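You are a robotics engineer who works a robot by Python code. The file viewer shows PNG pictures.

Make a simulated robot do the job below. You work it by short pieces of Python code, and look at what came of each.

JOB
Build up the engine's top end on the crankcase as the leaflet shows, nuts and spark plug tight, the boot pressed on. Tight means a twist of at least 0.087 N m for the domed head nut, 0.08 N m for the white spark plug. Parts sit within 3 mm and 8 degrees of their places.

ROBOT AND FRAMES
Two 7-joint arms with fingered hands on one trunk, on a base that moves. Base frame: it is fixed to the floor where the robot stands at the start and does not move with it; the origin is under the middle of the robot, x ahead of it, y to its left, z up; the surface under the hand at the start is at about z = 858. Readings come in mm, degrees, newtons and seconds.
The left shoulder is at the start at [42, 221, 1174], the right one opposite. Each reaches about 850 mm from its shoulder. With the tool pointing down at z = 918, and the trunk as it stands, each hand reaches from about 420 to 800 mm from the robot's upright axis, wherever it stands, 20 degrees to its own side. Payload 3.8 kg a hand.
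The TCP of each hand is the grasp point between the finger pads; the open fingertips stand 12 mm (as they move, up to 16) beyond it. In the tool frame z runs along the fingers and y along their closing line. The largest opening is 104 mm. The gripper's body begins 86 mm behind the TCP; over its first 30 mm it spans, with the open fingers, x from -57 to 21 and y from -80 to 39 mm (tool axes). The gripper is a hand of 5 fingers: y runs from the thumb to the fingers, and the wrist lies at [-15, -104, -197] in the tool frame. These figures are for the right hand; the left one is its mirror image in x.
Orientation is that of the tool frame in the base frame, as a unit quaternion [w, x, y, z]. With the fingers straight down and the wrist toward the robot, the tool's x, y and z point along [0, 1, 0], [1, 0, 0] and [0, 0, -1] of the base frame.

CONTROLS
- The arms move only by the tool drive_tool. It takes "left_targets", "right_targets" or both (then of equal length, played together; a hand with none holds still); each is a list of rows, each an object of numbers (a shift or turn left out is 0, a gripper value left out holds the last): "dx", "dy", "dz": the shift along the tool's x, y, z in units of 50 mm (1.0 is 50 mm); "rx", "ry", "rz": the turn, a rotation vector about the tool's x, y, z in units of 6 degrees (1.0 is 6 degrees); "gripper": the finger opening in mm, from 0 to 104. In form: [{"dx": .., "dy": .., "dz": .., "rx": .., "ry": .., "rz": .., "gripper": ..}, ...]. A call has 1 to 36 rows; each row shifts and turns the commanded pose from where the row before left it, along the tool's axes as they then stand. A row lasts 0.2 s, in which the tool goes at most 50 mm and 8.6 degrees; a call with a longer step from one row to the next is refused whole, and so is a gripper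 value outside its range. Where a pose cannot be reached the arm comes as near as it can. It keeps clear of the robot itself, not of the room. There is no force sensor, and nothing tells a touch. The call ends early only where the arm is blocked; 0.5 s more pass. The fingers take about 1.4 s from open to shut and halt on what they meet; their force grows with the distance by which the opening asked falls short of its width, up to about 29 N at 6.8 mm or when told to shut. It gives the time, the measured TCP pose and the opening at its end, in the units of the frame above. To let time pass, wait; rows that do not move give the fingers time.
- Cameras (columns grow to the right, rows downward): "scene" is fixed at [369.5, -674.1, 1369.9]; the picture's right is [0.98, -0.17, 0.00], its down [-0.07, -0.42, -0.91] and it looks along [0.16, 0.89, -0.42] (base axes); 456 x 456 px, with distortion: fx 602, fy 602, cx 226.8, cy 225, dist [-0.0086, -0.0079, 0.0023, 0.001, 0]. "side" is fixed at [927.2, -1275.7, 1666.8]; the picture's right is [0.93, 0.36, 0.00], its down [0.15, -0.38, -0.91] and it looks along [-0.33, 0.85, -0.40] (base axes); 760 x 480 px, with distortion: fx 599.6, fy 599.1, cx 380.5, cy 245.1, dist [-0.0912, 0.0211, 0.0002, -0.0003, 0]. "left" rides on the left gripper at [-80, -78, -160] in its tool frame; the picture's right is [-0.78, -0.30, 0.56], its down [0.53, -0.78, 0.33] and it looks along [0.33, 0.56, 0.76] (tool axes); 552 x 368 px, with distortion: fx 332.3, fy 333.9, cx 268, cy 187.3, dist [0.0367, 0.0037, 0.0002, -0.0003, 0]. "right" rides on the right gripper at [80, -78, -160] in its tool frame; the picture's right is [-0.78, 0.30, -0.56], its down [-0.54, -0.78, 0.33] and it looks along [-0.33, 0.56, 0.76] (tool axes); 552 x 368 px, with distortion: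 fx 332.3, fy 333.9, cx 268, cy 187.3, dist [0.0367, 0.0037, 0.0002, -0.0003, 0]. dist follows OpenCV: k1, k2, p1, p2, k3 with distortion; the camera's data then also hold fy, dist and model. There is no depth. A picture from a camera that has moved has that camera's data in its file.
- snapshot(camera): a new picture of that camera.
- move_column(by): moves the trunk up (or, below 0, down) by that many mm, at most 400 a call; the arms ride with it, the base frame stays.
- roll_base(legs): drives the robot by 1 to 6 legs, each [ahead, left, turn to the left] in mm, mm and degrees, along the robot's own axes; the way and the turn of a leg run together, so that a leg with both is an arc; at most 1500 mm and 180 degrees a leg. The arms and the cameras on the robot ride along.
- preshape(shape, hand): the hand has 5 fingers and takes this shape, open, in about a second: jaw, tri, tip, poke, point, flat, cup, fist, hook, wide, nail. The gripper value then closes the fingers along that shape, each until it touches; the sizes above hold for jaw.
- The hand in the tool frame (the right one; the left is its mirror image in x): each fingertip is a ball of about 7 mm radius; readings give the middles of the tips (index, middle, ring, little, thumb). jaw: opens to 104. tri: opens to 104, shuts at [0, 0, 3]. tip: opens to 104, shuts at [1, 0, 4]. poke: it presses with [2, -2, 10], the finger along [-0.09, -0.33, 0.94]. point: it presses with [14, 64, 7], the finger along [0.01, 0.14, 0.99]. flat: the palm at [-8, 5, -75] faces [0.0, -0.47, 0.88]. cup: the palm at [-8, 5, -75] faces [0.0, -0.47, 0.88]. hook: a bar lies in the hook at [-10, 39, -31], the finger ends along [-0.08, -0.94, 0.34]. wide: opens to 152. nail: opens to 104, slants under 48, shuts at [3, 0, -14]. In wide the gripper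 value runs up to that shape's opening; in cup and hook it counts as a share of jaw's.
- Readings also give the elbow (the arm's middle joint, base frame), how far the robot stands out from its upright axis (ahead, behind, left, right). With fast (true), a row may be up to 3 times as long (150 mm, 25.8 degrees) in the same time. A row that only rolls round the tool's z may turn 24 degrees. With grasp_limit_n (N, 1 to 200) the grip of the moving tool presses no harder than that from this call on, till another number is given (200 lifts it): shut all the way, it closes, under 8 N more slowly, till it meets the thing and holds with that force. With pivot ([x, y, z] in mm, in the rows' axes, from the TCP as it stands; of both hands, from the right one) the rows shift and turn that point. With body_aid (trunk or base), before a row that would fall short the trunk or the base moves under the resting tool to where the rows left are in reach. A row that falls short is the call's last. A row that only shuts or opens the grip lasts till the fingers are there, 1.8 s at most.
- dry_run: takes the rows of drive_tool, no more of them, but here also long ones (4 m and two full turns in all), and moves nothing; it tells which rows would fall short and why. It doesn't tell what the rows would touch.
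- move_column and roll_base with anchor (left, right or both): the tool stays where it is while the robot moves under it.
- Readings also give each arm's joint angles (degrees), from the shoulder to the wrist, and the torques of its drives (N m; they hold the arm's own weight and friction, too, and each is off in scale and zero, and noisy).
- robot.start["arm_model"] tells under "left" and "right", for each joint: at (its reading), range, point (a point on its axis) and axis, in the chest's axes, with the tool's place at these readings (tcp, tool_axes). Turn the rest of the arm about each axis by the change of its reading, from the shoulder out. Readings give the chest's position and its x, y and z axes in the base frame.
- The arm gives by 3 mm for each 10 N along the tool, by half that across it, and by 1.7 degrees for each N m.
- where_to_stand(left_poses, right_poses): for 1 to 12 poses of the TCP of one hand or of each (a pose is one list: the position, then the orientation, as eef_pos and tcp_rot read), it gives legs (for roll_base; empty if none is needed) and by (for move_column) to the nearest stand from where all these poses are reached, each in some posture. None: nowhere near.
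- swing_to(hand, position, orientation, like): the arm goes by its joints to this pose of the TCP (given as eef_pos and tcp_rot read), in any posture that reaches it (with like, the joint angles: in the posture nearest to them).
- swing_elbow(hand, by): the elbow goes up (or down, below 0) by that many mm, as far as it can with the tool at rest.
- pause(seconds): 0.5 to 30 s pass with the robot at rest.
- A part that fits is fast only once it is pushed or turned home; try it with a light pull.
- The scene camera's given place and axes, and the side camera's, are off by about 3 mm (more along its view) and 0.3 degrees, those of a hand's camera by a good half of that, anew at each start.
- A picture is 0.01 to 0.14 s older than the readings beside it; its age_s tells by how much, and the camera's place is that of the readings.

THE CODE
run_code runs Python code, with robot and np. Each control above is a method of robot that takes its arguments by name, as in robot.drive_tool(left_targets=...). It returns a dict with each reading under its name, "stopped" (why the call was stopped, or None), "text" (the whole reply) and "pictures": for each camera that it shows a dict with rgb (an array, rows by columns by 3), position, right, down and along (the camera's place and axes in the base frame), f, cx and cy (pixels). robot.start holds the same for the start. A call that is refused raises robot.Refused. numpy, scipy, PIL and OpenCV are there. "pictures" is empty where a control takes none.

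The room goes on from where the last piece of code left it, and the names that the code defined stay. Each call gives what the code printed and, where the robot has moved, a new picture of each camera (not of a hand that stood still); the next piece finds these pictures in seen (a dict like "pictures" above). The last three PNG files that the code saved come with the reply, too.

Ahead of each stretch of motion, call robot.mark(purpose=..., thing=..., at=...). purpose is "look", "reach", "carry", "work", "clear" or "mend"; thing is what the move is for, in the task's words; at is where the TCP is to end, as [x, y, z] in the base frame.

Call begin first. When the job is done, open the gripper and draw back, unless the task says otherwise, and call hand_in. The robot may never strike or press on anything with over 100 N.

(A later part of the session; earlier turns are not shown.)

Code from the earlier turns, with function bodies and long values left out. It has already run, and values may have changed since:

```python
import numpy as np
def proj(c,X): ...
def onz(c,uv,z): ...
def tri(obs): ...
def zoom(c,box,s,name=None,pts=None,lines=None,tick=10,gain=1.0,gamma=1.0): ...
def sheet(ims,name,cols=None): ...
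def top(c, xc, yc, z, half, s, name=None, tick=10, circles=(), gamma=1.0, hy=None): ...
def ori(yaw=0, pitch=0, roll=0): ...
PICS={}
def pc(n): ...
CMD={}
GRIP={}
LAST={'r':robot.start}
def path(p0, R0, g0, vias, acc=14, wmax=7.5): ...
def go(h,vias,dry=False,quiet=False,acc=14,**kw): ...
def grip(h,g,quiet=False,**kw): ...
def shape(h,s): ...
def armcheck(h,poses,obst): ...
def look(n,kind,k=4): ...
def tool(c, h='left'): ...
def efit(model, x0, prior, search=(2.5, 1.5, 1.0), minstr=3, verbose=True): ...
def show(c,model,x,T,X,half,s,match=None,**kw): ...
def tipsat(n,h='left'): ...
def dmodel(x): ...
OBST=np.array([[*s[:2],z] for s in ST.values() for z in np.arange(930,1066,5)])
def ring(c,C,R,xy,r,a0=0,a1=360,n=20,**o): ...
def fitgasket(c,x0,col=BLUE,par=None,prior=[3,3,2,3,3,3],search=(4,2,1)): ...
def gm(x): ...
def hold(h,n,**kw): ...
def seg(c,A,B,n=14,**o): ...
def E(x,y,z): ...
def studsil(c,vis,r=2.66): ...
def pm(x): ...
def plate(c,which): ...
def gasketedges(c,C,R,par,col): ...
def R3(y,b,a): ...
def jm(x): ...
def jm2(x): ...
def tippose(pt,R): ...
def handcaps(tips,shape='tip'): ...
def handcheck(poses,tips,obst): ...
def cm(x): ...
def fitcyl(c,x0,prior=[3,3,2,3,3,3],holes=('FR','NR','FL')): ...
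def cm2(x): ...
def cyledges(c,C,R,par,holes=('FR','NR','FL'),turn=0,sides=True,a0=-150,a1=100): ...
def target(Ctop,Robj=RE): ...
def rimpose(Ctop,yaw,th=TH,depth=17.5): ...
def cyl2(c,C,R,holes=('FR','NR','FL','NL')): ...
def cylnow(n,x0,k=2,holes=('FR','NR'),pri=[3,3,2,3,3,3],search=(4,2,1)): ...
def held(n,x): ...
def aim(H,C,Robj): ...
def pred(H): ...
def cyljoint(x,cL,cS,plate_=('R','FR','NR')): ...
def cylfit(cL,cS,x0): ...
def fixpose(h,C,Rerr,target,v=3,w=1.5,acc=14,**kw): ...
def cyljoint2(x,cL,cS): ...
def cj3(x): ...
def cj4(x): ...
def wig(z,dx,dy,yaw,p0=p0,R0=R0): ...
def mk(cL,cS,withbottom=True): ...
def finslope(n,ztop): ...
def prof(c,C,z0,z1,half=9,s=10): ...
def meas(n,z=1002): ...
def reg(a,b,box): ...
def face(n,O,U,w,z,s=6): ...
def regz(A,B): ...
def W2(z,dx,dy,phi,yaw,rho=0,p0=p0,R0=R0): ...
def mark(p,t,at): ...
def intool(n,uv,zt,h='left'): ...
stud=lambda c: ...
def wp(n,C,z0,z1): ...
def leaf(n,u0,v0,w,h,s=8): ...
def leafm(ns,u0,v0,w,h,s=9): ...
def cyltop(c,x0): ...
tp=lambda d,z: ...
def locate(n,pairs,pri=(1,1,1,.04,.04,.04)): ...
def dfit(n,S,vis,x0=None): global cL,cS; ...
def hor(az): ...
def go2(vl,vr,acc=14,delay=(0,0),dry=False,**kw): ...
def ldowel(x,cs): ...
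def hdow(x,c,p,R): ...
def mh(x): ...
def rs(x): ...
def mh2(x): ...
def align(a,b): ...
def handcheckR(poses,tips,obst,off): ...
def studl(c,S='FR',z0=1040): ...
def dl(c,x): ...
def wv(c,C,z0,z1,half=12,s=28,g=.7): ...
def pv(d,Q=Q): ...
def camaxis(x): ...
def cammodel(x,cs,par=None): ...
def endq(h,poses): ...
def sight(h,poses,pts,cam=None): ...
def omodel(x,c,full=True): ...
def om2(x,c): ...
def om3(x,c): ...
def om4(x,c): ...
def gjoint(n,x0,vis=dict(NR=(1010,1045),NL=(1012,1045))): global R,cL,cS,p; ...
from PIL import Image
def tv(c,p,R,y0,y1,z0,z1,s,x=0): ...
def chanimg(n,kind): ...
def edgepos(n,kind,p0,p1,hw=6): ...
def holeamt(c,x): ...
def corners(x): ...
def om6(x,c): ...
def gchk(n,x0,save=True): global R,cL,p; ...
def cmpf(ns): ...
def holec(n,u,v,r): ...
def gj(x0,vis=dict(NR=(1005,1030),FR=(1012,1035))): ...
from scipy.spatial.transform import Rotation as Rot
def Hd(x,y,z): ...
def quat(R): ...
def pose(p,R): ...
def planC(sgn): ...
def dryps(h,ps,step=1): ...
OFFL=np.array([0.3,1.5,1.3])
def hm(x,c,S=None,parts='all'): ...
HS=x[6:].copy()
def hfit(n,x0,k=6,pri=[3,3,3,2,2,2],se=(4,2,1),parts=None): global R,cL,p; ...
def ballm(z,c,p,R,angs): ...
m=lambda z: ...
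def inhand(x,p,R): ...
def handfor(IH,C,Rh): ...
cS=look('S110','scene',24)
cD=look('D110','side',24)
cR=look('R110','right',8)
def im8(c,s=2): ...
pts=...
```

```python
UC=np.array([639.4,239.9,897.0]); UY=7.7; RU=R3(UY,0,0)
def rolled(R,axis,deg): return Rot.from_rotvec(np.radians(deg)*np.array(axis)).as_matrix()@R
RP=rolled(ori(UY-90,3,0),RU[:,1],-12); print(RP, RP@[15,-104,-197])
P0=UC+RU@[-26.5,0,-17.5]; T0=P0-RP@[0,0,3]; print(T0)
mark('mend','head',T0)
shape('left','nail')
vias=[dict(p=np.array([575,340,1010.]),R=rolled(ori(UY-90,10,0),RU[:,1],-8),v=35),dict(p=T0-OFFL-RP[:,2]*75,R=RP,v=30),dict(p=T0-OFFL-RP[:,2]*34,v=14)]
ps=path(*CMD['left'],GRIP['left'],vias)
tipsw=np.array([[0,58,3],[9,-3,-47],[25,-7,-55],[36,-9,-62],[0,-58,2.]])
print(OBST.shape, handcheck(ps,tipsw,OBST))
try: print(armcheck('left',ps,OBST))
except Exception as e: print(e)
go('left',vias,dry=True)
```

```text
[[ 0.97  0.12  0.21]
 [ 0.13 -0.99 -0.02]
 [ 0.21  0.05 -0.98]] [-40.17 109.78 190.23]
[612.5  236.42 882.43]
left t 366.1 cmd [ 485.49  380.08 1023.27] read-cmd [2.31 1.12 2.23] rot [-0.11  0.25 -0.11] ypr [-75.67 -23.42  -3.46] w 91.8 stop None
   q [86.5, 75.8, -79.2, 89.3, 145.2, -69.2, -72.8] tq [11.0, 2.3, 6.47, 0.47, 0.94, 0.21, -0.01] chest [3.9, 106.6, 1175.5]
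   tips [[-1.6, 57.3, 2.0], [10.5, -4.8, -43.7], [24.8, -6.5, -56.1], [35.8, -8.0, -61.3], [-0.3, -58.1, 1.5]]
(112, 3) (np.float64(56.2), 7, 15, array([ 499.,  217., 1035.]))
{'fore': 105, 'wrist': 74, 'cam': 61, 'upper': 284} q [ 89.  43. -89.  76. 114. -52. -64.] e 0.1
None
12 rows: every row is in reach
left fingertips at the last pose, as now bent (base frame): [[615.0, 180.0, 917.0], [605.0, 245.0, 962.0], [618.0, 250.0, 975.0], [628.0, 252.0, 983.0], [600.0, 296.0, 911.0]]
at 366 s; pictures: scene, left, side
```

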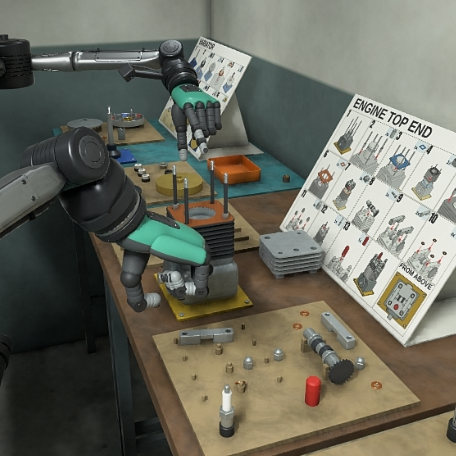

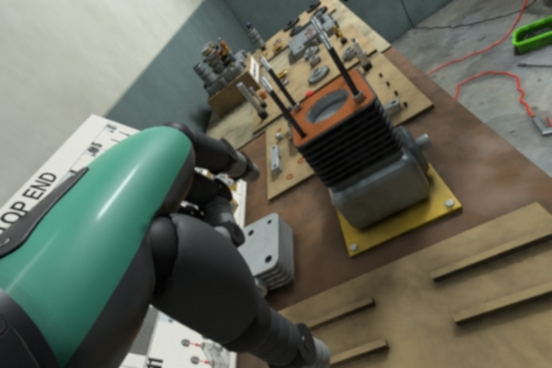

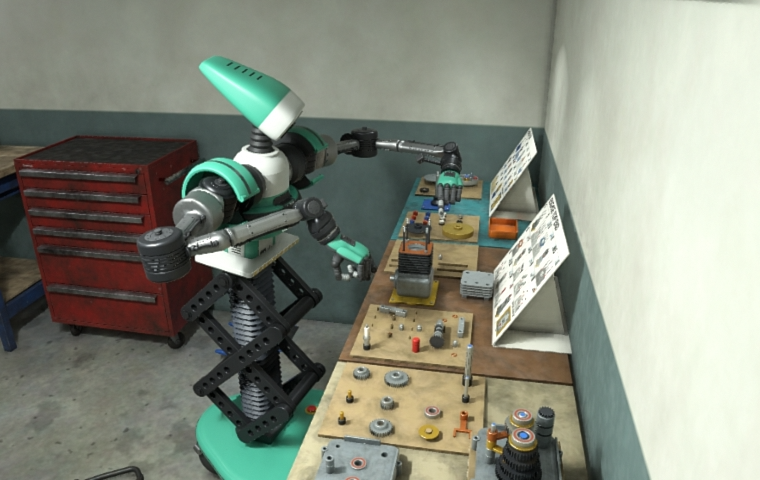

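```python
RP=rolled(ori(UY-90,1,0),RU[:,1],-12); T0=P0-RP@[0,0,3]
vias=[dict(p=np.array([575,340,1010.]),R=rolled(ori(UY-90,10,0),RU[:,1],-8),v=35),dict(p=T0-OFFL-RP[:,2]*75,R=RP,v=30),dict(p=T0-OFFL-RP[:,2]*33,v=14)]
go('left',vias)
cL=look('L111','left',8); p,R=tool(PICS['L111'][1]); cS=look('S111','scene',8)
top(cL,UC[0],UC[1],897,65,7,gamma=1.0).save('a.png')
zoom(cL,(200,130,400,368),4,gamma=.9,tick=20).save('b.png')
```

```text
left t 371.1 cmd [605.34 234.47 913.41] read-cmd [0.76 2.23 2.39] rot [-0.05  0.09  0.01] ypr [-82.49  -1.01  11.9 ] w 91.0 stop None
   q [87.7, 41.7, -87.6, 75.6, 110.3, -53.4, -61.8] tq [15.52, 0.76, 6.38, 0.59, 0.4, 0.59, 0.0] chest [3.1, 106.7, 1178.7]
   tips [[-0.2, 58.4, 2.5], [8.1, -4.9, -47.2], [24.8, -6.5, -56.1], [35.8, -8.0, -61.3], [0.4, -59.0, 1.4]]
at 373 s; pictures: scene, left, side, a.png, b.png
```

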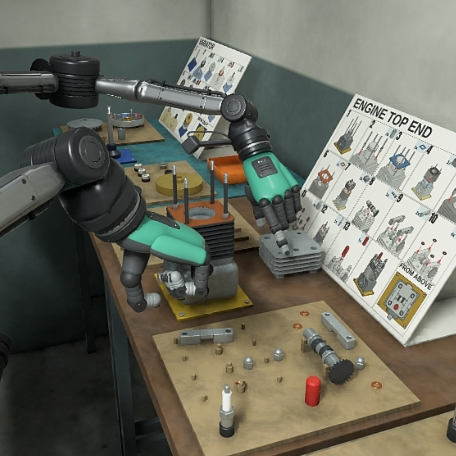

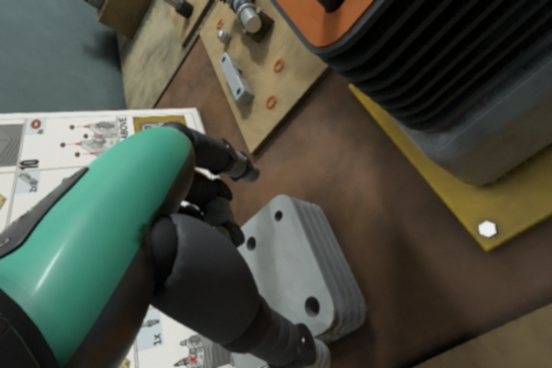

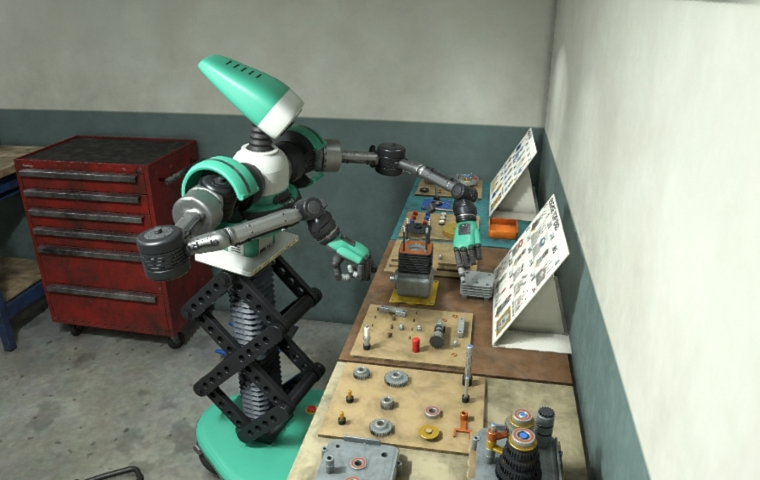

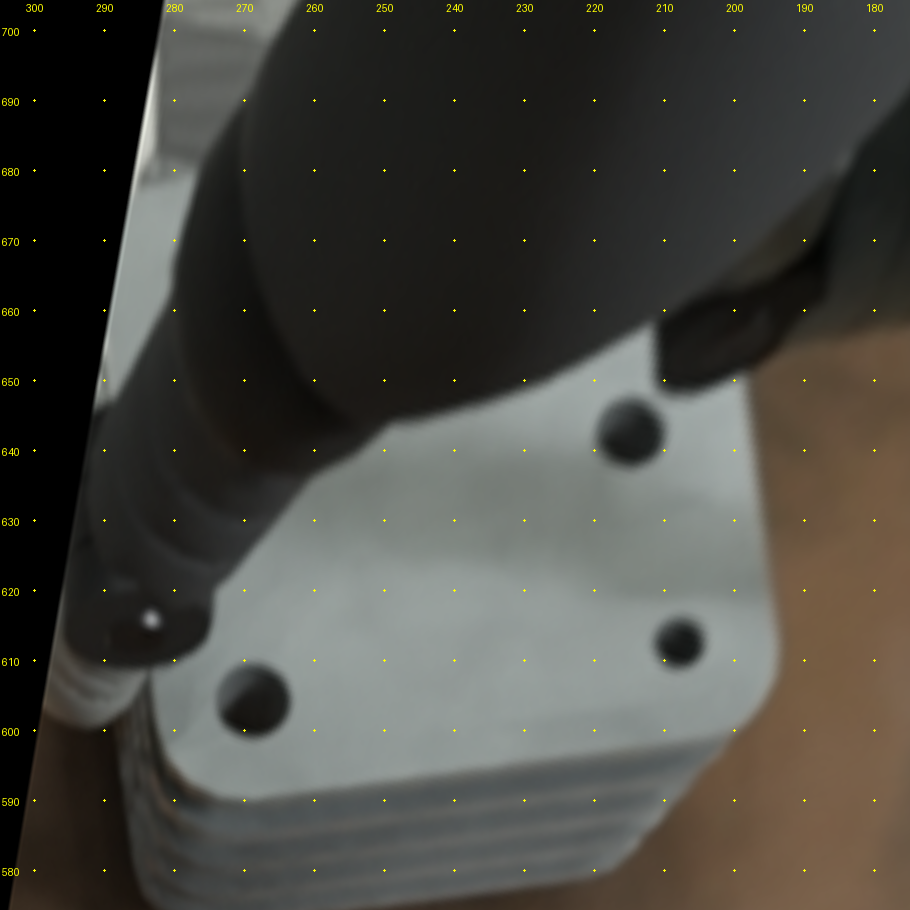

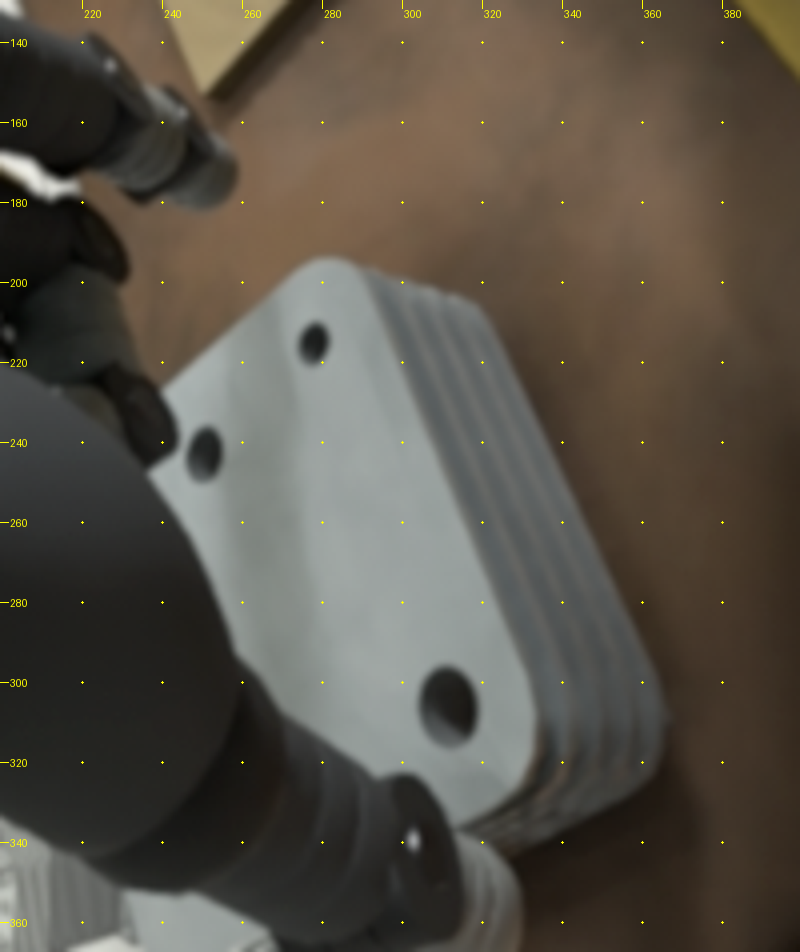

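```python
HB=np.array([5.25,3.55,4.8,44.8])
def RV(v): return Rot.from_rotvec(np.radians(v)).as_matrix()
def hfeat(c,C,Rr,names,B=None):
    B=HB if B is None else B
    Bo=C+Rr@[0,0,-46.3]; D=C+Rr@[0,0,-12.]; h=31.06; H=B[3]
    def ln(a,b,z=0,n=8): return (c,C+np.linspace([*a,z],[*b,z],n)@Rr.T)
    out=[]
    for nm in names:
        if isinstance(nm,tuple): out.append(ln(*nm)); continue
        k=nm[1:]; ab=dict(NL=(-h,h),NR=(-h,-h),FL=(h,h),FR=(h,-h),P=(HS[4],0),VL=(0,10),VR=(0,-10))[k]
        if nm[0]=='b': out.append(ring(c,Bo,Rr,ab,B[2] if k=='P' else B[0] if k in('NL','FR') else B[1]))
        else: out.append(ring(c,D if k in('P','VL','VR') else C,Rr,ab,HS[1] if k=='P' else HS[2] if k[0]=='V' else HS[0]))
    return out
RUH=np.c_[RU[:,1],RU[:,0],[0,0,-1.]]
def m(x):
    H=x[9]; return hfeat(cL,x[:3],RV(x[3:6])@RUH,['bNR','bFR','bP',((-H,-32),(-H,-2),-46.3),((-32,-H),(32,-H),-46.3,16)],x[6:10])
x,T=efit(m,[639,241.5,850.7,0,0,0,*HB],[3,3,3,.3,.3,2,.5,.5,.5,1],search=(5,3,2,1))
HB=x[6:].copy(); Ch=x[:3].copy(); Rh=RV(x[3:6])@RUH
print('TCP in head',Rh.T@(p-Ch),'tool axes in head',(Rh.T@R).round(3), 'az',np.degrees(np.arctan2(Rh[1,1],Rh[0,1])))
show(cL,m,x,T,Ch+Rh@[0,-20,-46],85,5,gamma=.9).save('a.png')
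```

```text
fit [640.55 241.67 849.1   -0.09  -0.08  -0.13   5.27   3.37   4.78  45.24] sd [0.38 0.3  0.37 0.18 0.16 0.12 0.04 0.06 0.06 0.07] rms 0.08
TCP in head [ -2.59 -35.03 -66.47] tool axes in head [[ 0.   -1.   -0.02]
 [ 0.98  0.    0.21]
 [-0.21 -0.02  0.98]] az 7.573914968665718
at 373 s; pictures: a.png
```

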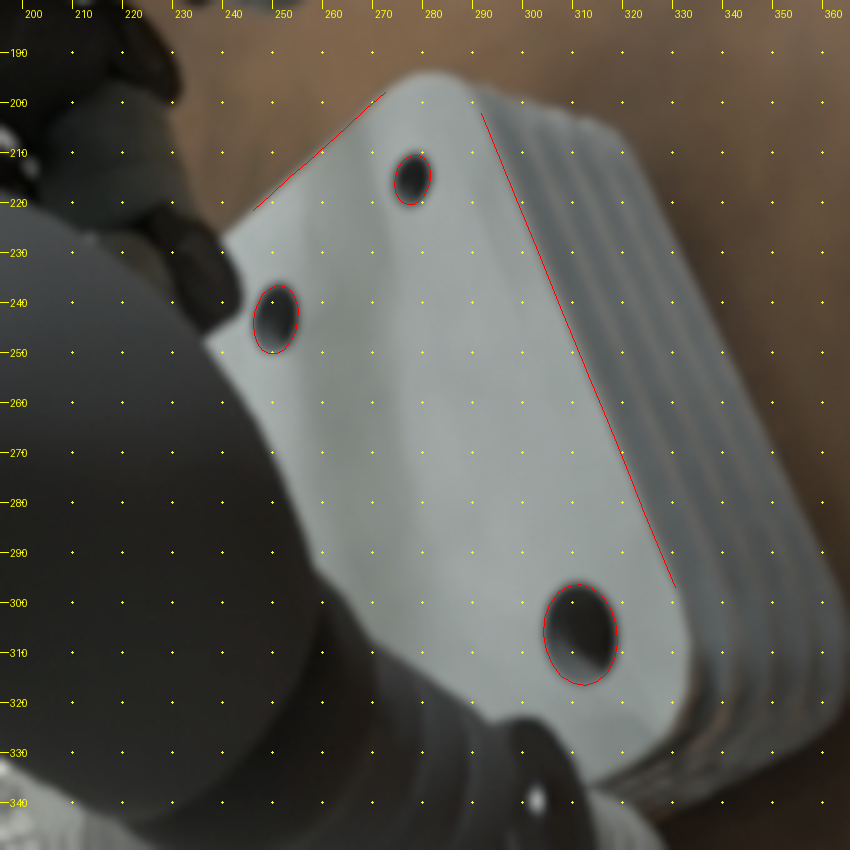

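```python
want=Ch+Rh@[0,-26.5,-32.6]-R@[0,0,3.2]
d=want-p; print(d)
pc0=CMD['left'][0]
go('left',[dict(p=pc0+d-R[:,2]*24,v=8),dict(p=pc0+d,v=8)],acc=6)
grip('left',70,grasp_limit_n=16)
hold('left',5)
def ufit(n,Ch,Rh,names=None,pri=[3,3,3,3,3,3],se=(5,3,2,1),k=6):
    global cL,p,R
    cL=look('L'+n,'left',k); p,R=tool(PICS['L'+n][1]); H=HB[3]
    names=names or ['bNR','bFR','bP',((-32,-H),(32,-H),-46.3,16)]
    m=lambda x:hfeat(cL,x[:3],RV(x[3:6])@Rh,names)
    x,T=efit(m,[*Ch,0,0,0],pri,search=se); C=x[:3]; Rr=RV(x[3:6])@Rh
    print('tips in head',((np.array(LAST['r']['left_fingertips'])[[0,4]]@R.T+p-C)@Rr).round(1).tolist())
    show(cL,m,x,T,p,110,4,gamma=.8).save('a.png'); return C,Rr
Ch,Rh=ufit('112',Ch,Rh,names=['bNR','bFR',((-32,-HB[3]),(32,-HB[3]),-46.3,16)],pri=[2,2,2,.3,.3,1])
```

```text
[  7.5    3.6  -30.74]
left t 376.6 cmd [612.84 238.07 882.67] read-cmd [3.56 2.63 1.33] rot [-0.05  0.09  0.01] ypr [-82.49  -1.01  11.9 ] w 91.0 stop None
   q [85.6, 39.4, -89.0, 70.7, 112.3, -51.5, -66.3] tq [16.18, 1.03, 6.28, 0.68, 0.55, 0.42, -0.04] chest [3.4, 106.1, 1178.1]
   tips [[-0.2, 58.4, 2.5], [8.1, -4.9, -47.2], [24.8, -6.5, -56.1], [35.8, -8.0, -61.3], [0.4, -59.0, 1.4]]
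left t 377.9 cmd [612.84 238.07 882.67] read-cmd [1.36 0.53 2.93] rot [-0.04 -0.02  0.01] ypr [-82.49  -1.02  12.02] w 87.9 stop None
   q [85.6, 39.5, -88.9, 71.0, 112.2, -51.4, -66.2] tq [15.42, 2.25, 5.31, 0.19, 0.04, 0.14, -0.01] chest [3.0, 105.9, 1178.2]
   tips [[0.4, 48.5, 3.8], [9.8, -3.0, -51.8], [25.2, -7.4, -60.1], [36.2, -7.4, -65.8], [-0.6, -51.0, 2.9]]
left t 379.0 cmd [612.84 238.07 882.67] read-cmd [1.26 0.83 2.83] rot [-0.04 -0.02  0.01] ypr [-82.49  -1.02  12.02] w 87.3 stop None
   q [85.6, 39.6, -88.9, 71.0, 112.2, -51.4, -66.1] tq [15.34, 2.29, 5.26, 0.19, 0.04, 0.16, -0.06] chest [3.0, 105.7, 1178.2]
   tips [[0.4, 48.5, 3.8], [8.6, -2.2, -58.8], [25.3, -5.5, -64.7], [37.1, -5.8, -69.8], [0.3, -50.2, 3.6]]
fit [640.35 241.81 849.4   -0.18   0.05   0.01] sd [0.48 0.44 0.33 0.24 0.26 0.21] rms 0.11
tips in head [[-48.6, -25.3, -33.3], [50.0, -25.5, -32.0]]
at 379 s; pictures: scene, left, side, a.png
```

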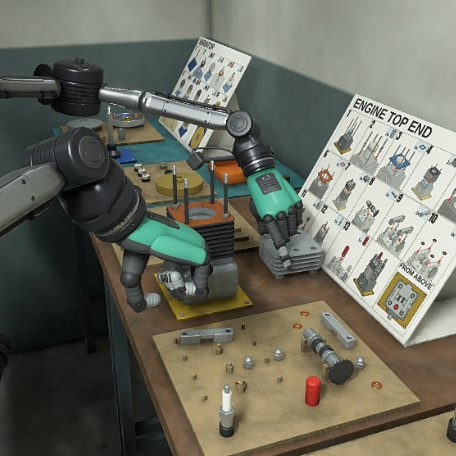

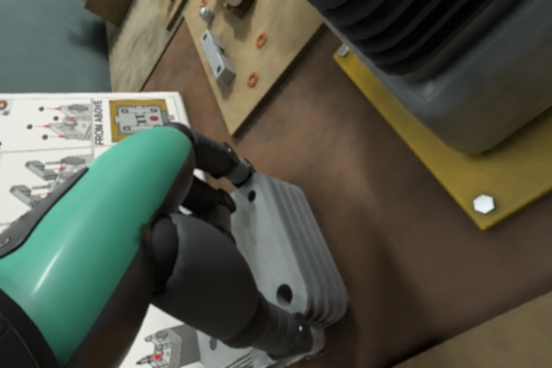

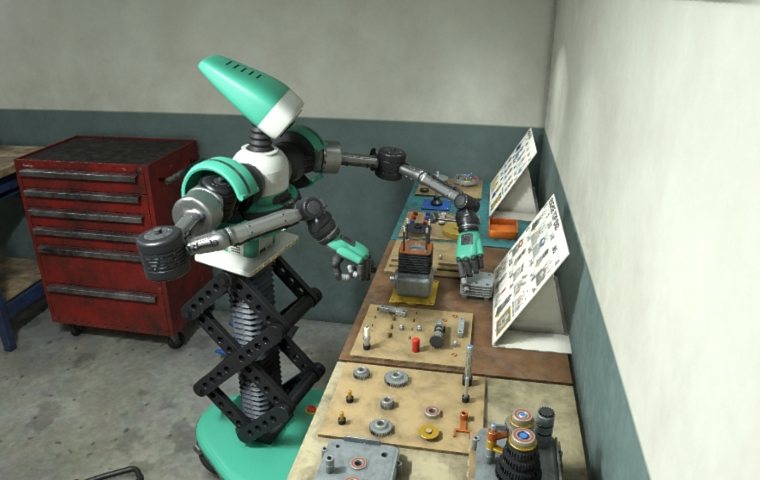

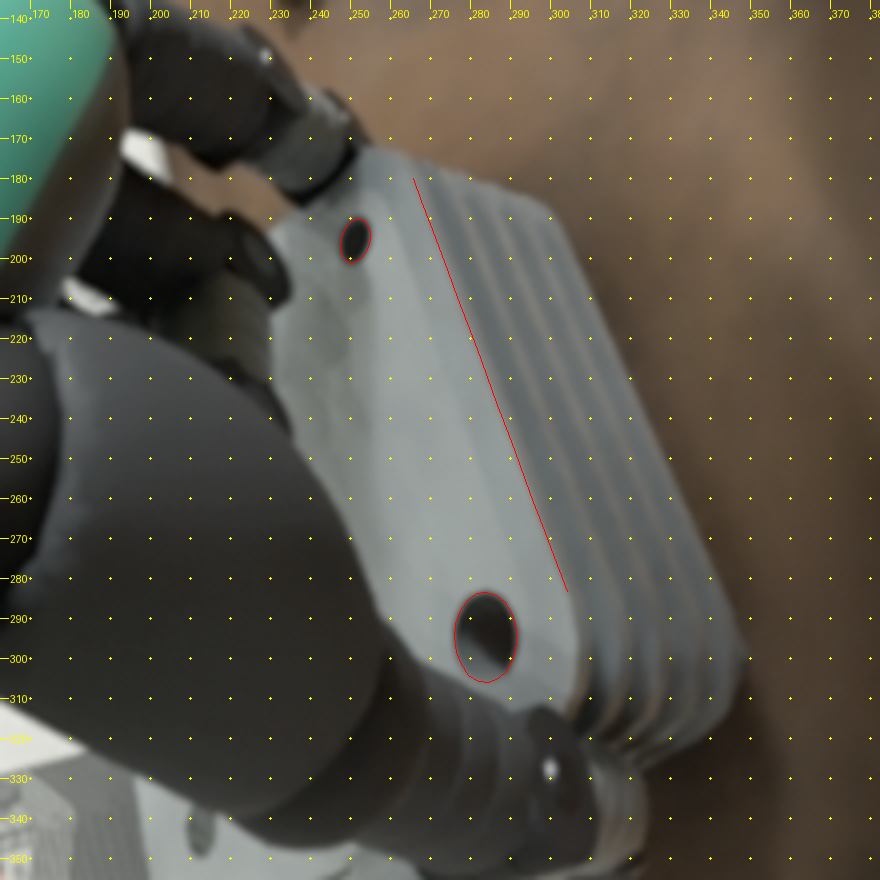

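```python
go('left',[dict(p=CMD['left'][0]+RU@[-12,0,0]+[0,0,30],v=5)],acc=2)
cS=look('S113','scene',6); cD=look('D113','side',6); cL=look('L113','left',4)
sheet([zoom(cS,(235,195,335,295),9,gamma=.9,tick=10),zoom(cD,(445,250,505,310),15,gamma=.9,tick=10)],'a.png')
```

```text
left t 381.3 cmd [600.95 236.46 912.67] read-cmd [0.95 0.84 0.63] rot [-0.16  0.2  -0.11] ypr [-82.62  -1.11  11.78] w 87.6 stop None
   q [88.1, 42.7, -88.3, 77.0, 110.6, -52.8, -61.5] tq [18.78, 1.34, 8.27, 0.87, 0.69, 0.98, -0.06] chest [4.0, 106.0, 1178.0]
   tips [[0.4, 48.5, 3.8], [8.6, -2.2, -58.8], [25.3, -5.5, -64.7], [37.1, -6.0, -70.8], [-0.5, -50.2, 2.9]]
at 381 s; pictures: scene, left, side, a.png
```

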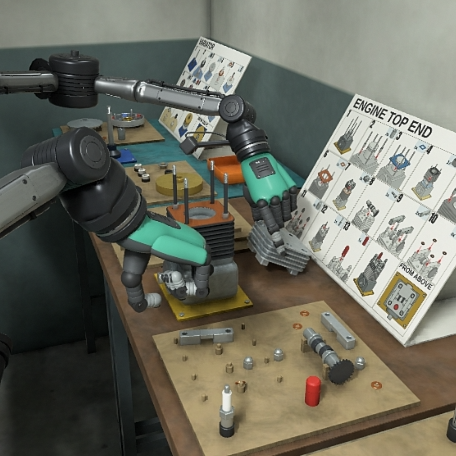

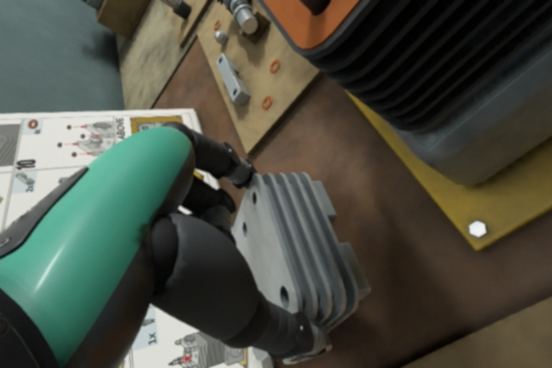

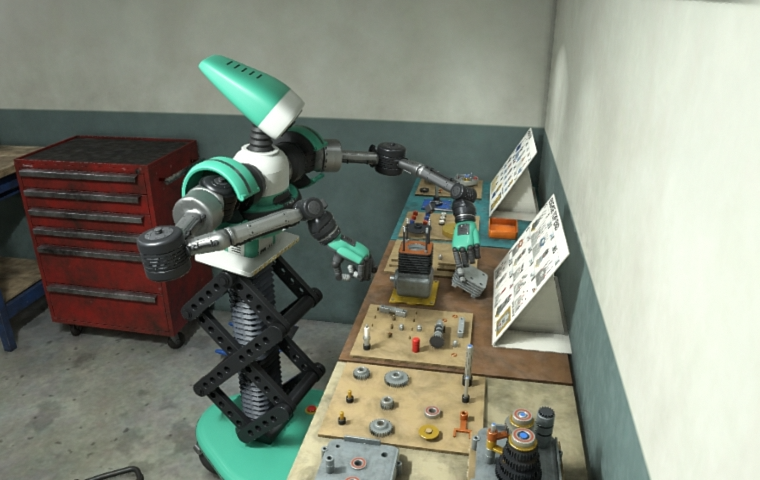

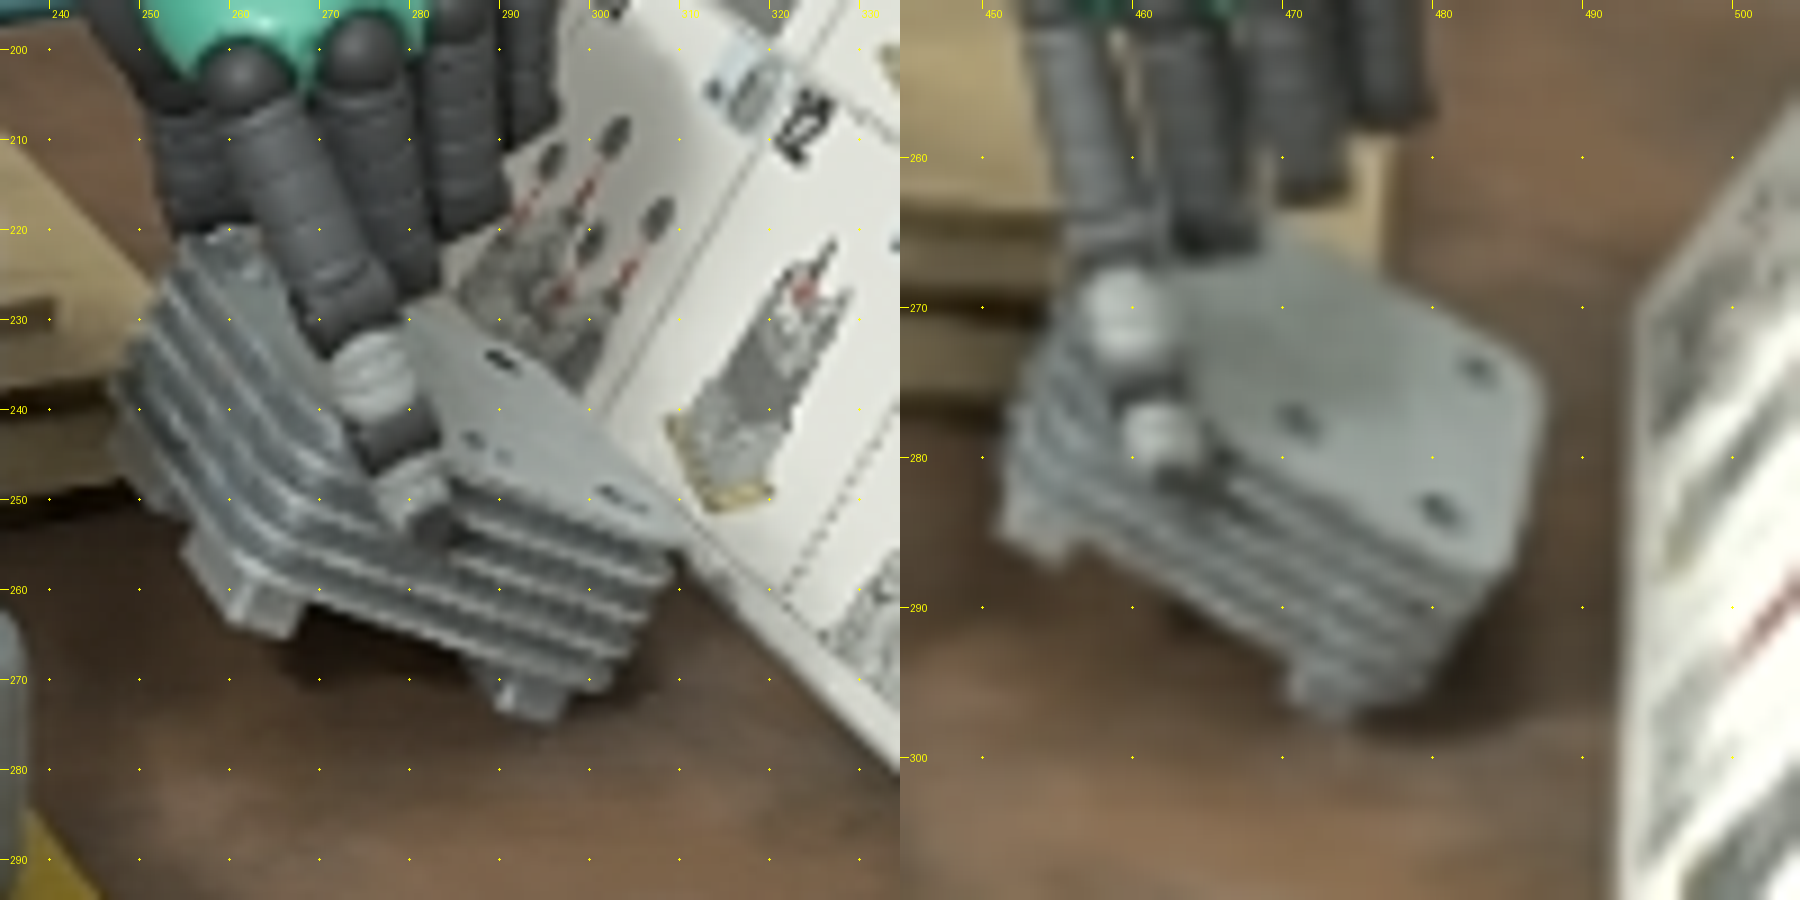

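```python
p,R=tool(PICS['L113'][1])
def lowest(C,Rr):
    P=np.array([[sx*38,sy*38.3,0] for sx in(1,-1) for sy in (1,-1)]+[[sx*40,sy*45.2,z] for sx in(1,-1) for sy in (1,-1) for z in(-12,-46.3)])@Rr.T+C
    return P[np.argsort(P[:,2])[:4]].round(1)
def jfit(C0,R0,spec,pri=[4,4,4,3,6,3],se=(5,3,2,1),name='a.png',half=None):
    m=lambda x:sum([hfeat(c,x[:3],RV(x[3:6])@R0,n) for c,n in spec],[])
    x,T=efit(m,[*C0,0,0,0],pri,search=se); C=x[:3]; Rr=RV(x[3:6])@R0; M=C+Rr@[0,0,-25]
    ims=[]
    for c,n in spec:
        d=(M-c['position'])@c['along']; hf=75*c['f']/d
        ims.append(show(c,m,x,T,M,int(hf),(900 if len(spec)<3 else 640)/(2*int(hf)),gamma=.85))
    sheet(ims,name); return C,Rr
def guess(th,P,Ph=np.array([0,-25.4,-32.6])):
    Rr=RV(RU[:,1]*th)@Rh; return P-Rr@Ph,Rr
H=HB[3]
C0,R0=guess(27,p+R@[0,0,3.3])
spec=[(cL,['bNR','bFR',((-32,-H),(32,-H),-46.3,16),((-34,-38.3),(-12,-38.3),0,6),((12,-38.3),(34,-38.3),0,6)]),(cD,['bP','bNL','bFL',((-30,H),(30,H),-46.3,8)]),(cS,[((-H,-5),(-H,32),-46.3,8),((-30,H),(30,H),-46.3,8)])]
C1,R1=jfit(C0,R0,spec)
print('tilt',np.degrees(np.arccos(-R1[2,2])),lowest(C1,R1))
print('tips in head',((np.array(LAST['r']['left_fingertips'])[[0,4]]@R.T+p-C1)@R1).round(1).tolist())
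```

```text
fit [616.17 234.6  867.65   0.06  -2.19   0.99] sd [0.3  0.8  0.38 0.64 0.2  0.43] rms 0.20
tilt 24.83190476741605 [[644.8 277.3 851.2]
 [656.3 202.1 851.9]
 [655.7 281.  859.2]
 [667.8 201.9 860. ]]
tips in head [[-44.1, -29.2, -34.0], [54.6, -28.1, -34.1]]
at 381 s; pictures: a.png
```

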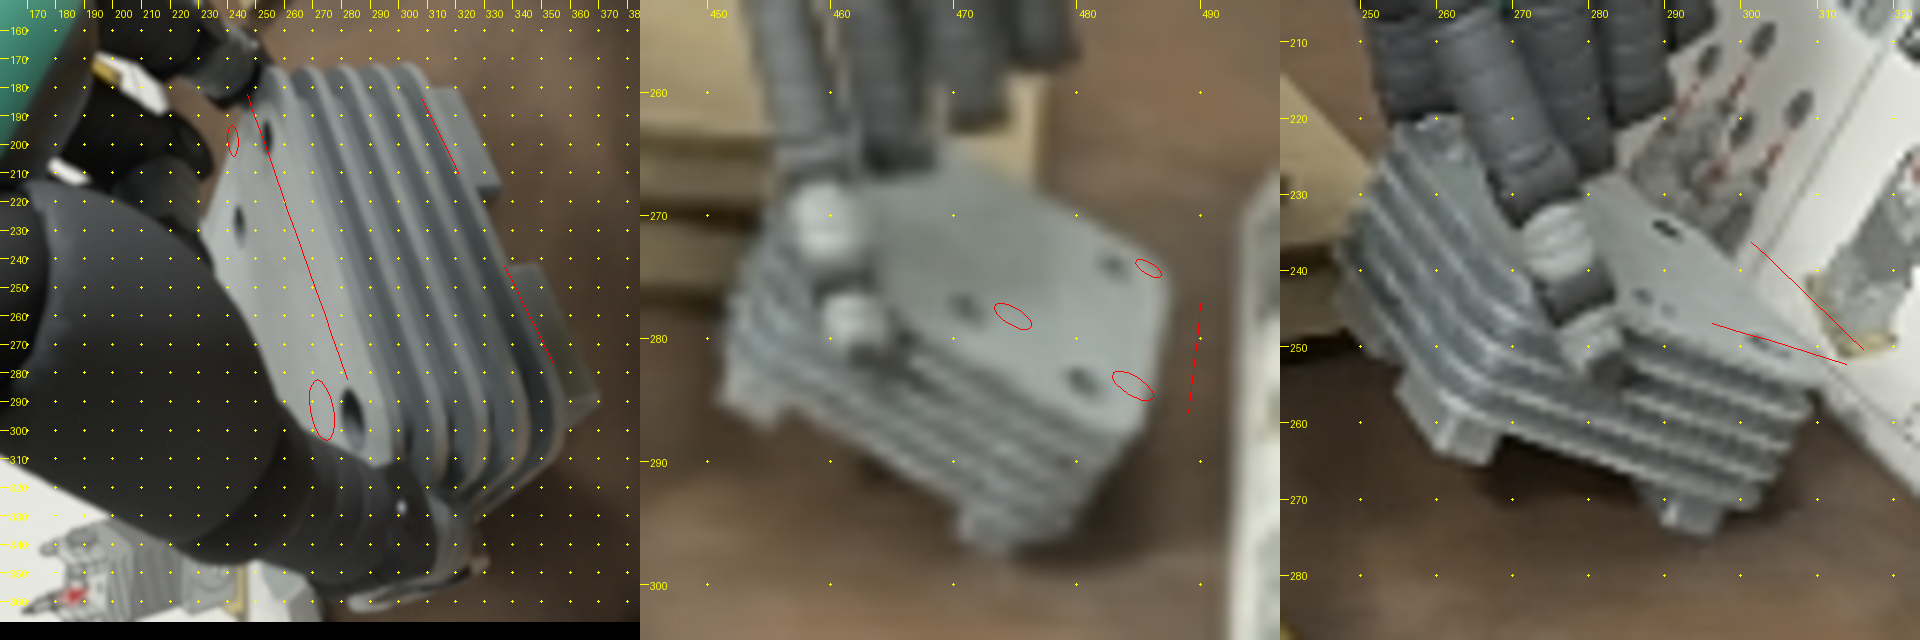

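```python
from scipy.optimize import least_squares
h_=31.06
HPT={'bNL':(-h_,h_,-46.3),'bNR':(-h_,-h_,-46.3),'bFL':(h_,h_,-46.3),'bFR':(h_,-h_,-46.3),'bP':(-27.9,0,-46.3),'tNL':(-h_,h_,0),'tNR':(-h_,-h_,0),'tFL':(h_,h_,0),'tFR':(h_,-h_,0),'tP':(-27.9,0,-12),'tVL':(0,10,-12),'tVR':(0,-10,-12)}
def pnp(C0,R0,obs):
    def f(x):
        Rr=RV(x[3:6])@R0; return np.concatenate([np.array(proj(c,x[:3]+Rr@np.array(HPT[k] if isinstance(k,str) else k,float)))-uv for c,k,uv in obs]+[(x[:3]-C0)/30,x[3:6]/30])
    s=least_squares(f,[*C0,0,0,0]); print('pnp res',s.fun[:-6].round(1)); return s.x[:3],RV(s.x[3:6])@R0
C1,R1=pnp(C0,R0,[(cL,'bNR',(254,197.5)),(cL,'bFR',(282.5,294)),(cL,'bP',(244,227)),(cD,'bP',(470.8,277.5)),(cD,'bNL',(480.3,283.5)),(cD,'bFL',(482.8,274.2))])
C1,R1=jfit(C1,R1,spec,pri=[2,2,2,2,2,2],se=(2,1.5,1))
print('tilt',np.degrees(np.arccos(-R1[2,2])),lowest(C1,R1))
print('tips in head',((np.array(LAST['r']['left_fingertips'])[[0,4]]@R.T+p-C1)@R1).round(1).tolist())
```

```text
pnp res [-0.3 -1.8  0.2  0.6  0.3  0.8  0.8  0.4  0.8  0.5  0.5 -0.2]
fit [607.79 238.51 865.83  -0.81  -0.52  -0.05] sd [0.23 0.31 0.2  0.23 0.13 0.21] rms 0.22
tilt 26.204594723373223 [[646.2 204.7 848.7]
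 [637.7 280.2 849.1]
 [657.8 203.9 856.4]
 [648.9 283.4 856.8]]
tips in head [[-48.7, -22.4, -39.8], [49.9, -24.3, -36.9]]
at 381 s; pictures: a.png
```

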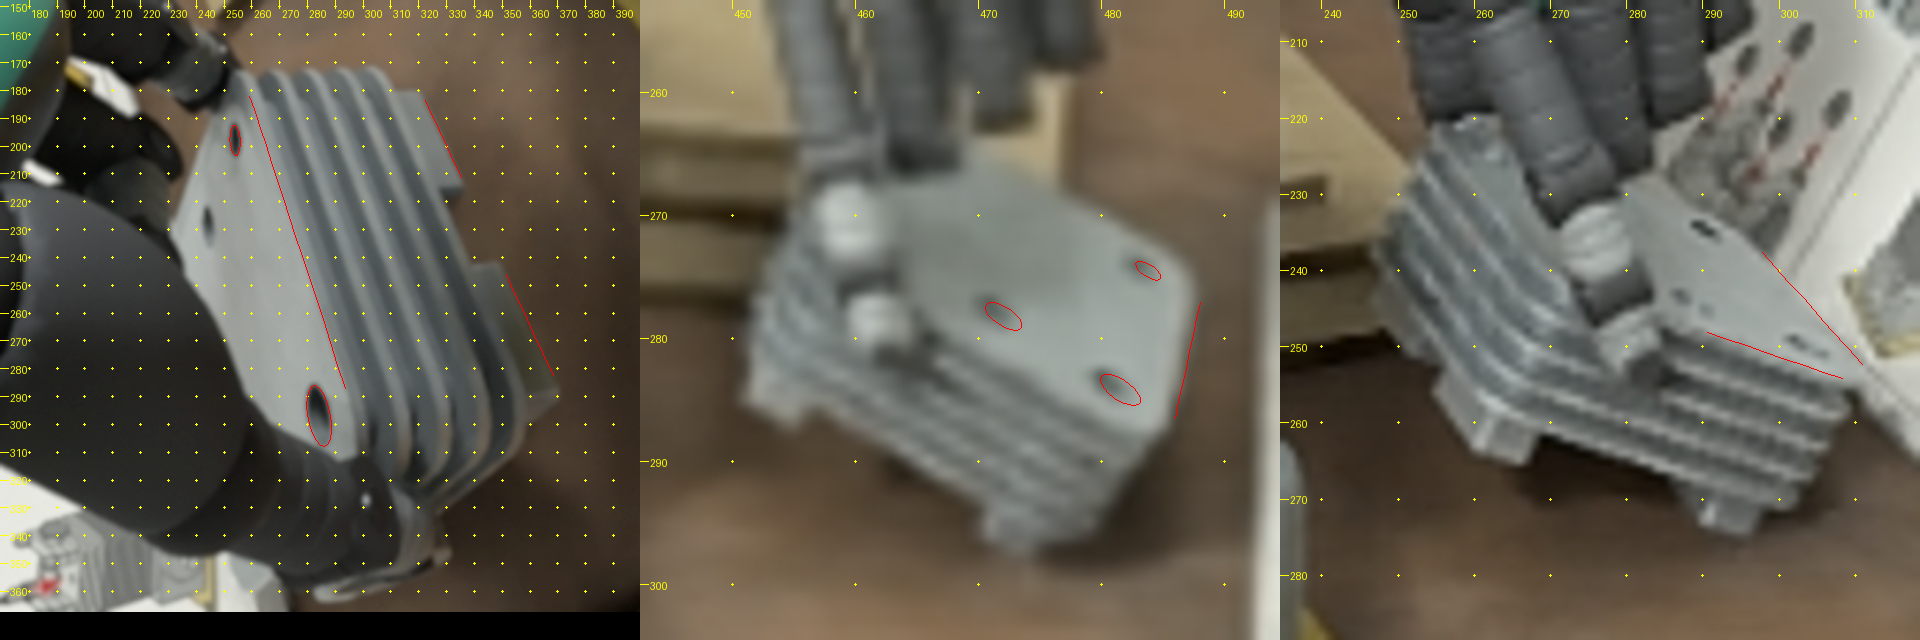

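```python
pc0,Rc0=CMD['left']; Pb=pc0+Rc0@[0,0,3.3]
ax=RU[:,1]; vias=[]
for f in (0.33,0.66,1.0):
    dth=24*f; Rn=RV(ax*dth)@Rc0
    hz=72.5*(np.sin(np.radians(26.2+31.9+dth))-np.sin(np.radians(26.2+31.9)))-1.0*min(1,f*3)
    Pn=Pb+RU[:,0]*(-29*f)+[0,0,hz]; vias.append(dict(p=Pn-Rn@[0,0,3.3],R=Rn,v=4,w=3))
print([v['p'] for v in vias])
go('left',vias,dry=True,acc=2)
go('left',vias,acc=2)
cS=look('S114','scene',6); cD=look('D114','side',6); cL=look('L114','left',4); p,R=tool(PICS['L114'][1])
C0,R0=guess(50,p+R@[0,0,3.3],np.array([0,-23.3,-38.3]))
spec=[(cL,['bNR','bFR',((-32,-H),(32,-H),-46.3,16),((-34,-38.3),(-12,-38.3),0,6),((12,-38.3),(34,-38.3),0,6)]),(cS,[((-H,-5),(-H,32),-46.3,8),((-H,-20),(-H,20),-12,8)]),(cD,[((-30,H),(30,H),-46.3,8)])]
C1,R1=jfit(C0,R0,spec,pri=[3,3,3,2,4,2],se=(4,2,1))
def st():
    print('tilt',np.degrees(np.arccos(-R1[2,2])),lowest(C1,R1))
    print('tips in head',((np.array(LAST['r']['left_fingertips'])[[0,4]]@R.T+p-C1)@R1).round(1).tolist())
st()
```

```text
[array([591.91, 235.24, 916.44]), array([582.88, 234.02, 919.85]), array([573.57, 232.76, 921.93])]
10 rows: every row is in reach
left fingertips at the last pose, as now bent (base frame): [[581.0, 186.0, 920.0], [596.0, 241.0, 979.0], [612.0, 246.0, 981.0], [625.0, 249.0, 985.0], [567.0, 284.0, 919.0]]
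left t 383.8 cmd [573.57 232.76 921.93] read-cmd [2.23 1.34 1.77] rot [-0.02  0.04  0.15] ypr [-81.94  -1.   -12.04] w 87.6 stop None
   q [88.8, 32.2, -86.9, 56.4, 124.0, -75.5, -60.2] tq [20.08, 0.58, 6.96, 0.66, 1.43, 0.21, 0.01] chest [3.6, 106.2, 1178.5]
   tips [[0.4, 48.5, 3.8], [8.6, -2.2, -58.8], [25.0, -4.8, -64.4], [37.1, -6.0, -70.8], [0.7, -50.0, 2.4]]
fit [561.43 232.83 878.97   0.8   -0.88  -1.92] sd [0.09 0.42 0.29 0.34 0.13 0.1 ] rms 0.31
tilt 49.03314913590812 [[590.3 197.8 849.8]
 [582.5 273.4 850.3]
 [604.  197.2 852.4]
 [595.8 276.8 853. ]]
tips in head [[-49.4, -22.1, -39.2], [49.1, -23.2, -36.0]]
at 384 s; pictures: scene, left, side, a.png
```

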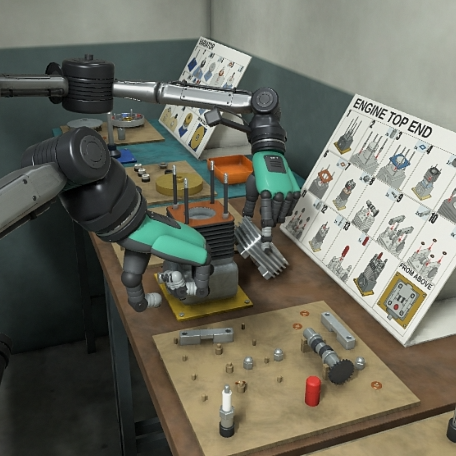

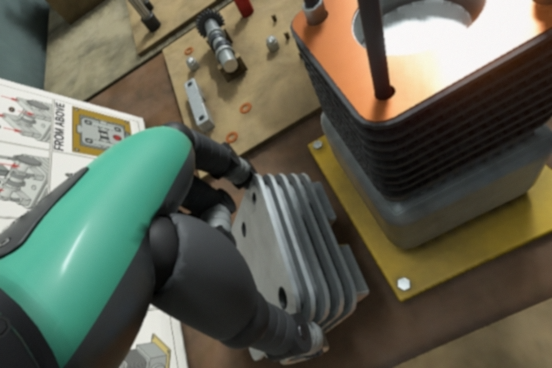

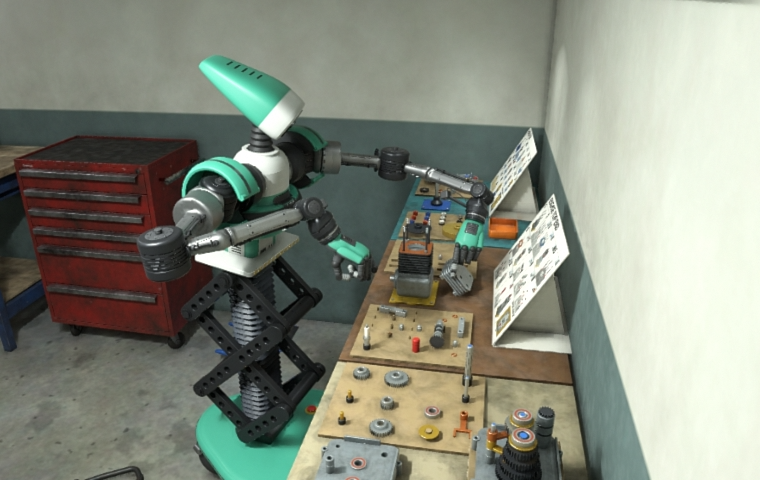

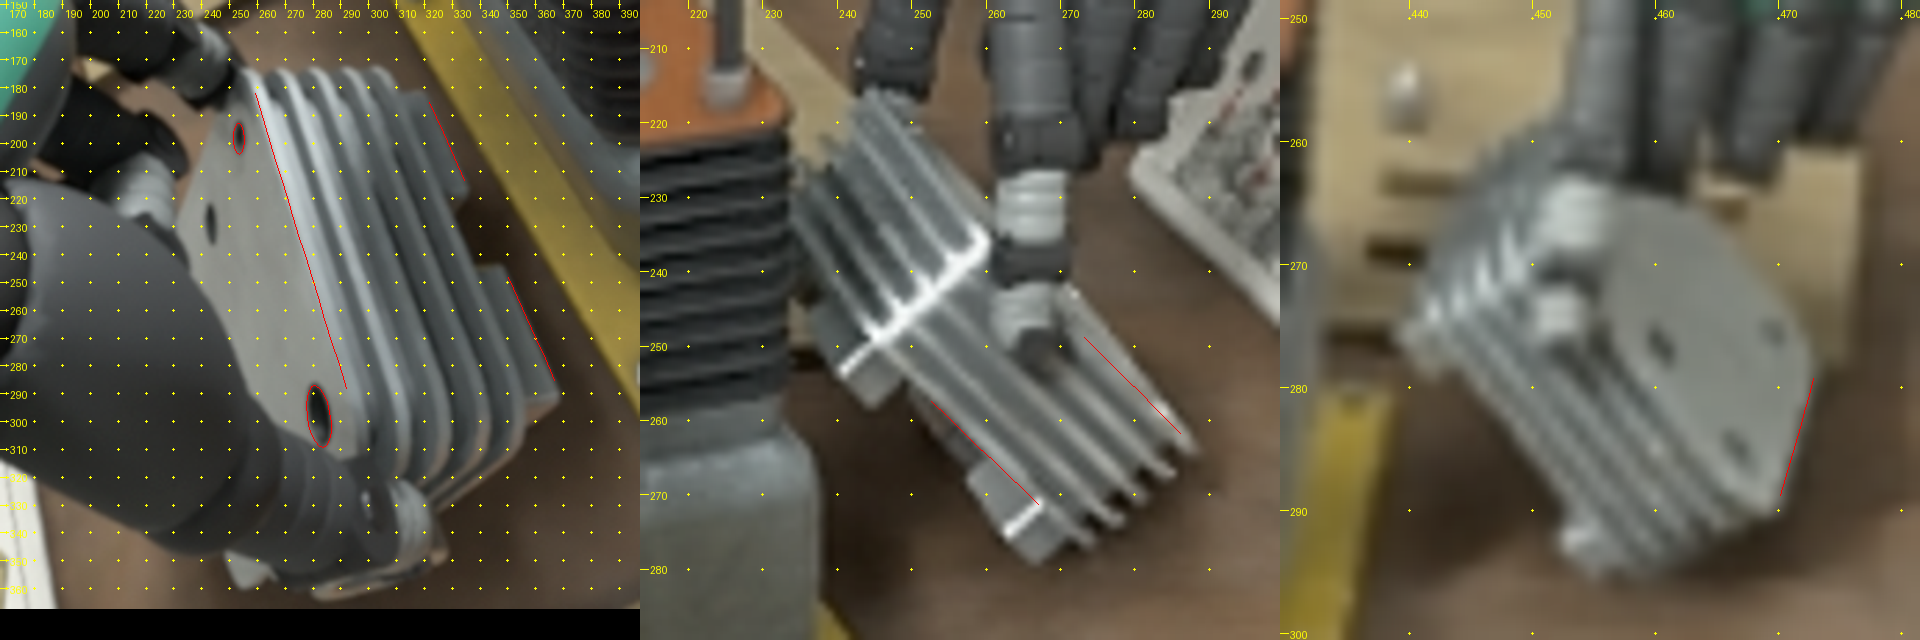

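```python
pc0,Rc0=CMD['left']; Pb=pc0+Rc0@[0,0,3.3]
def Phe(th): return 71.7*np.sin(np.radians(th+31.6)) if th<60.8 else 72.6*np.sin(np.radians(th+20.7))
def stepB(dth,dx,dy,n=3):
    v=[]
    for f in np.linspace(0,1,n+1)[1:]:
        Rn=RV(ax*dth*f)@Rc0; Pn=Pb+RU[:,0]*dx*f+RU[:,1]*dy*f+[0,0,Phe(49+dth*f)-Phe(49)-0.4*f]; v.append(dict(p=Pn-Rn@[0,0,3.3],R=Rn,v=6,w=3))
    return v
for dth,dx,dy in [(19,0,-45),(24,0,-45),(28,0,-45),(19,12,-45),(28,-5,-20)]:
    v=stepB(dth,dx,dy); ps=path(*CMD['left'],GRIP['left'],v,acc=2)
    q,_,e=endq('left',ps); print(dth,dx,dy,q[-1].round(0),round(float(e),2),dryps('left',ps)[:150].split('\n')[0])
```

```text
19 0 -45 [ 88.  10. -85.  22. 130. -94. -61.] 15.27 left hand would fall short: row 7, 8, 9 (row 7: the arm is stretched; short by 3.0 mm and 1.0 degrees; the last pose is in reach with the trunk moved 
24 0 -45 [ 87.   9. -82.  19. 128. -98. -59.] 28.1 left hand would fall short: row 7, 8, 9 (row 7: the arm is stretched; short by 5.0 mm and 3.0 degrees; the last pose is in reach with the trunk moved 
28 0 -45 [ 86.  10. -81.  20. 129. -99. -56.] 37.29 left hand would fall short: row 7, 8, 9, 10 (row 7: the arm is stretched; short by 5.0 mm and 3.0 degrees; the last pose is in reach with the trunk mo
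19 12 -45 [ 88.   8. -82.  18. 127. -95. -62.] 25.48 left hand would fall short: row 7, 8, 9 (row 7: the arm is stretched; short by 4.0 mm and 1.0 degrees; the last pose is in reach with the trunk moved 
28 -5 -20 [  87.    5.  -82.    7.  129. -105.  -62.] 31.49 every row is in reach
at 384 s; pictures: scene, side
```

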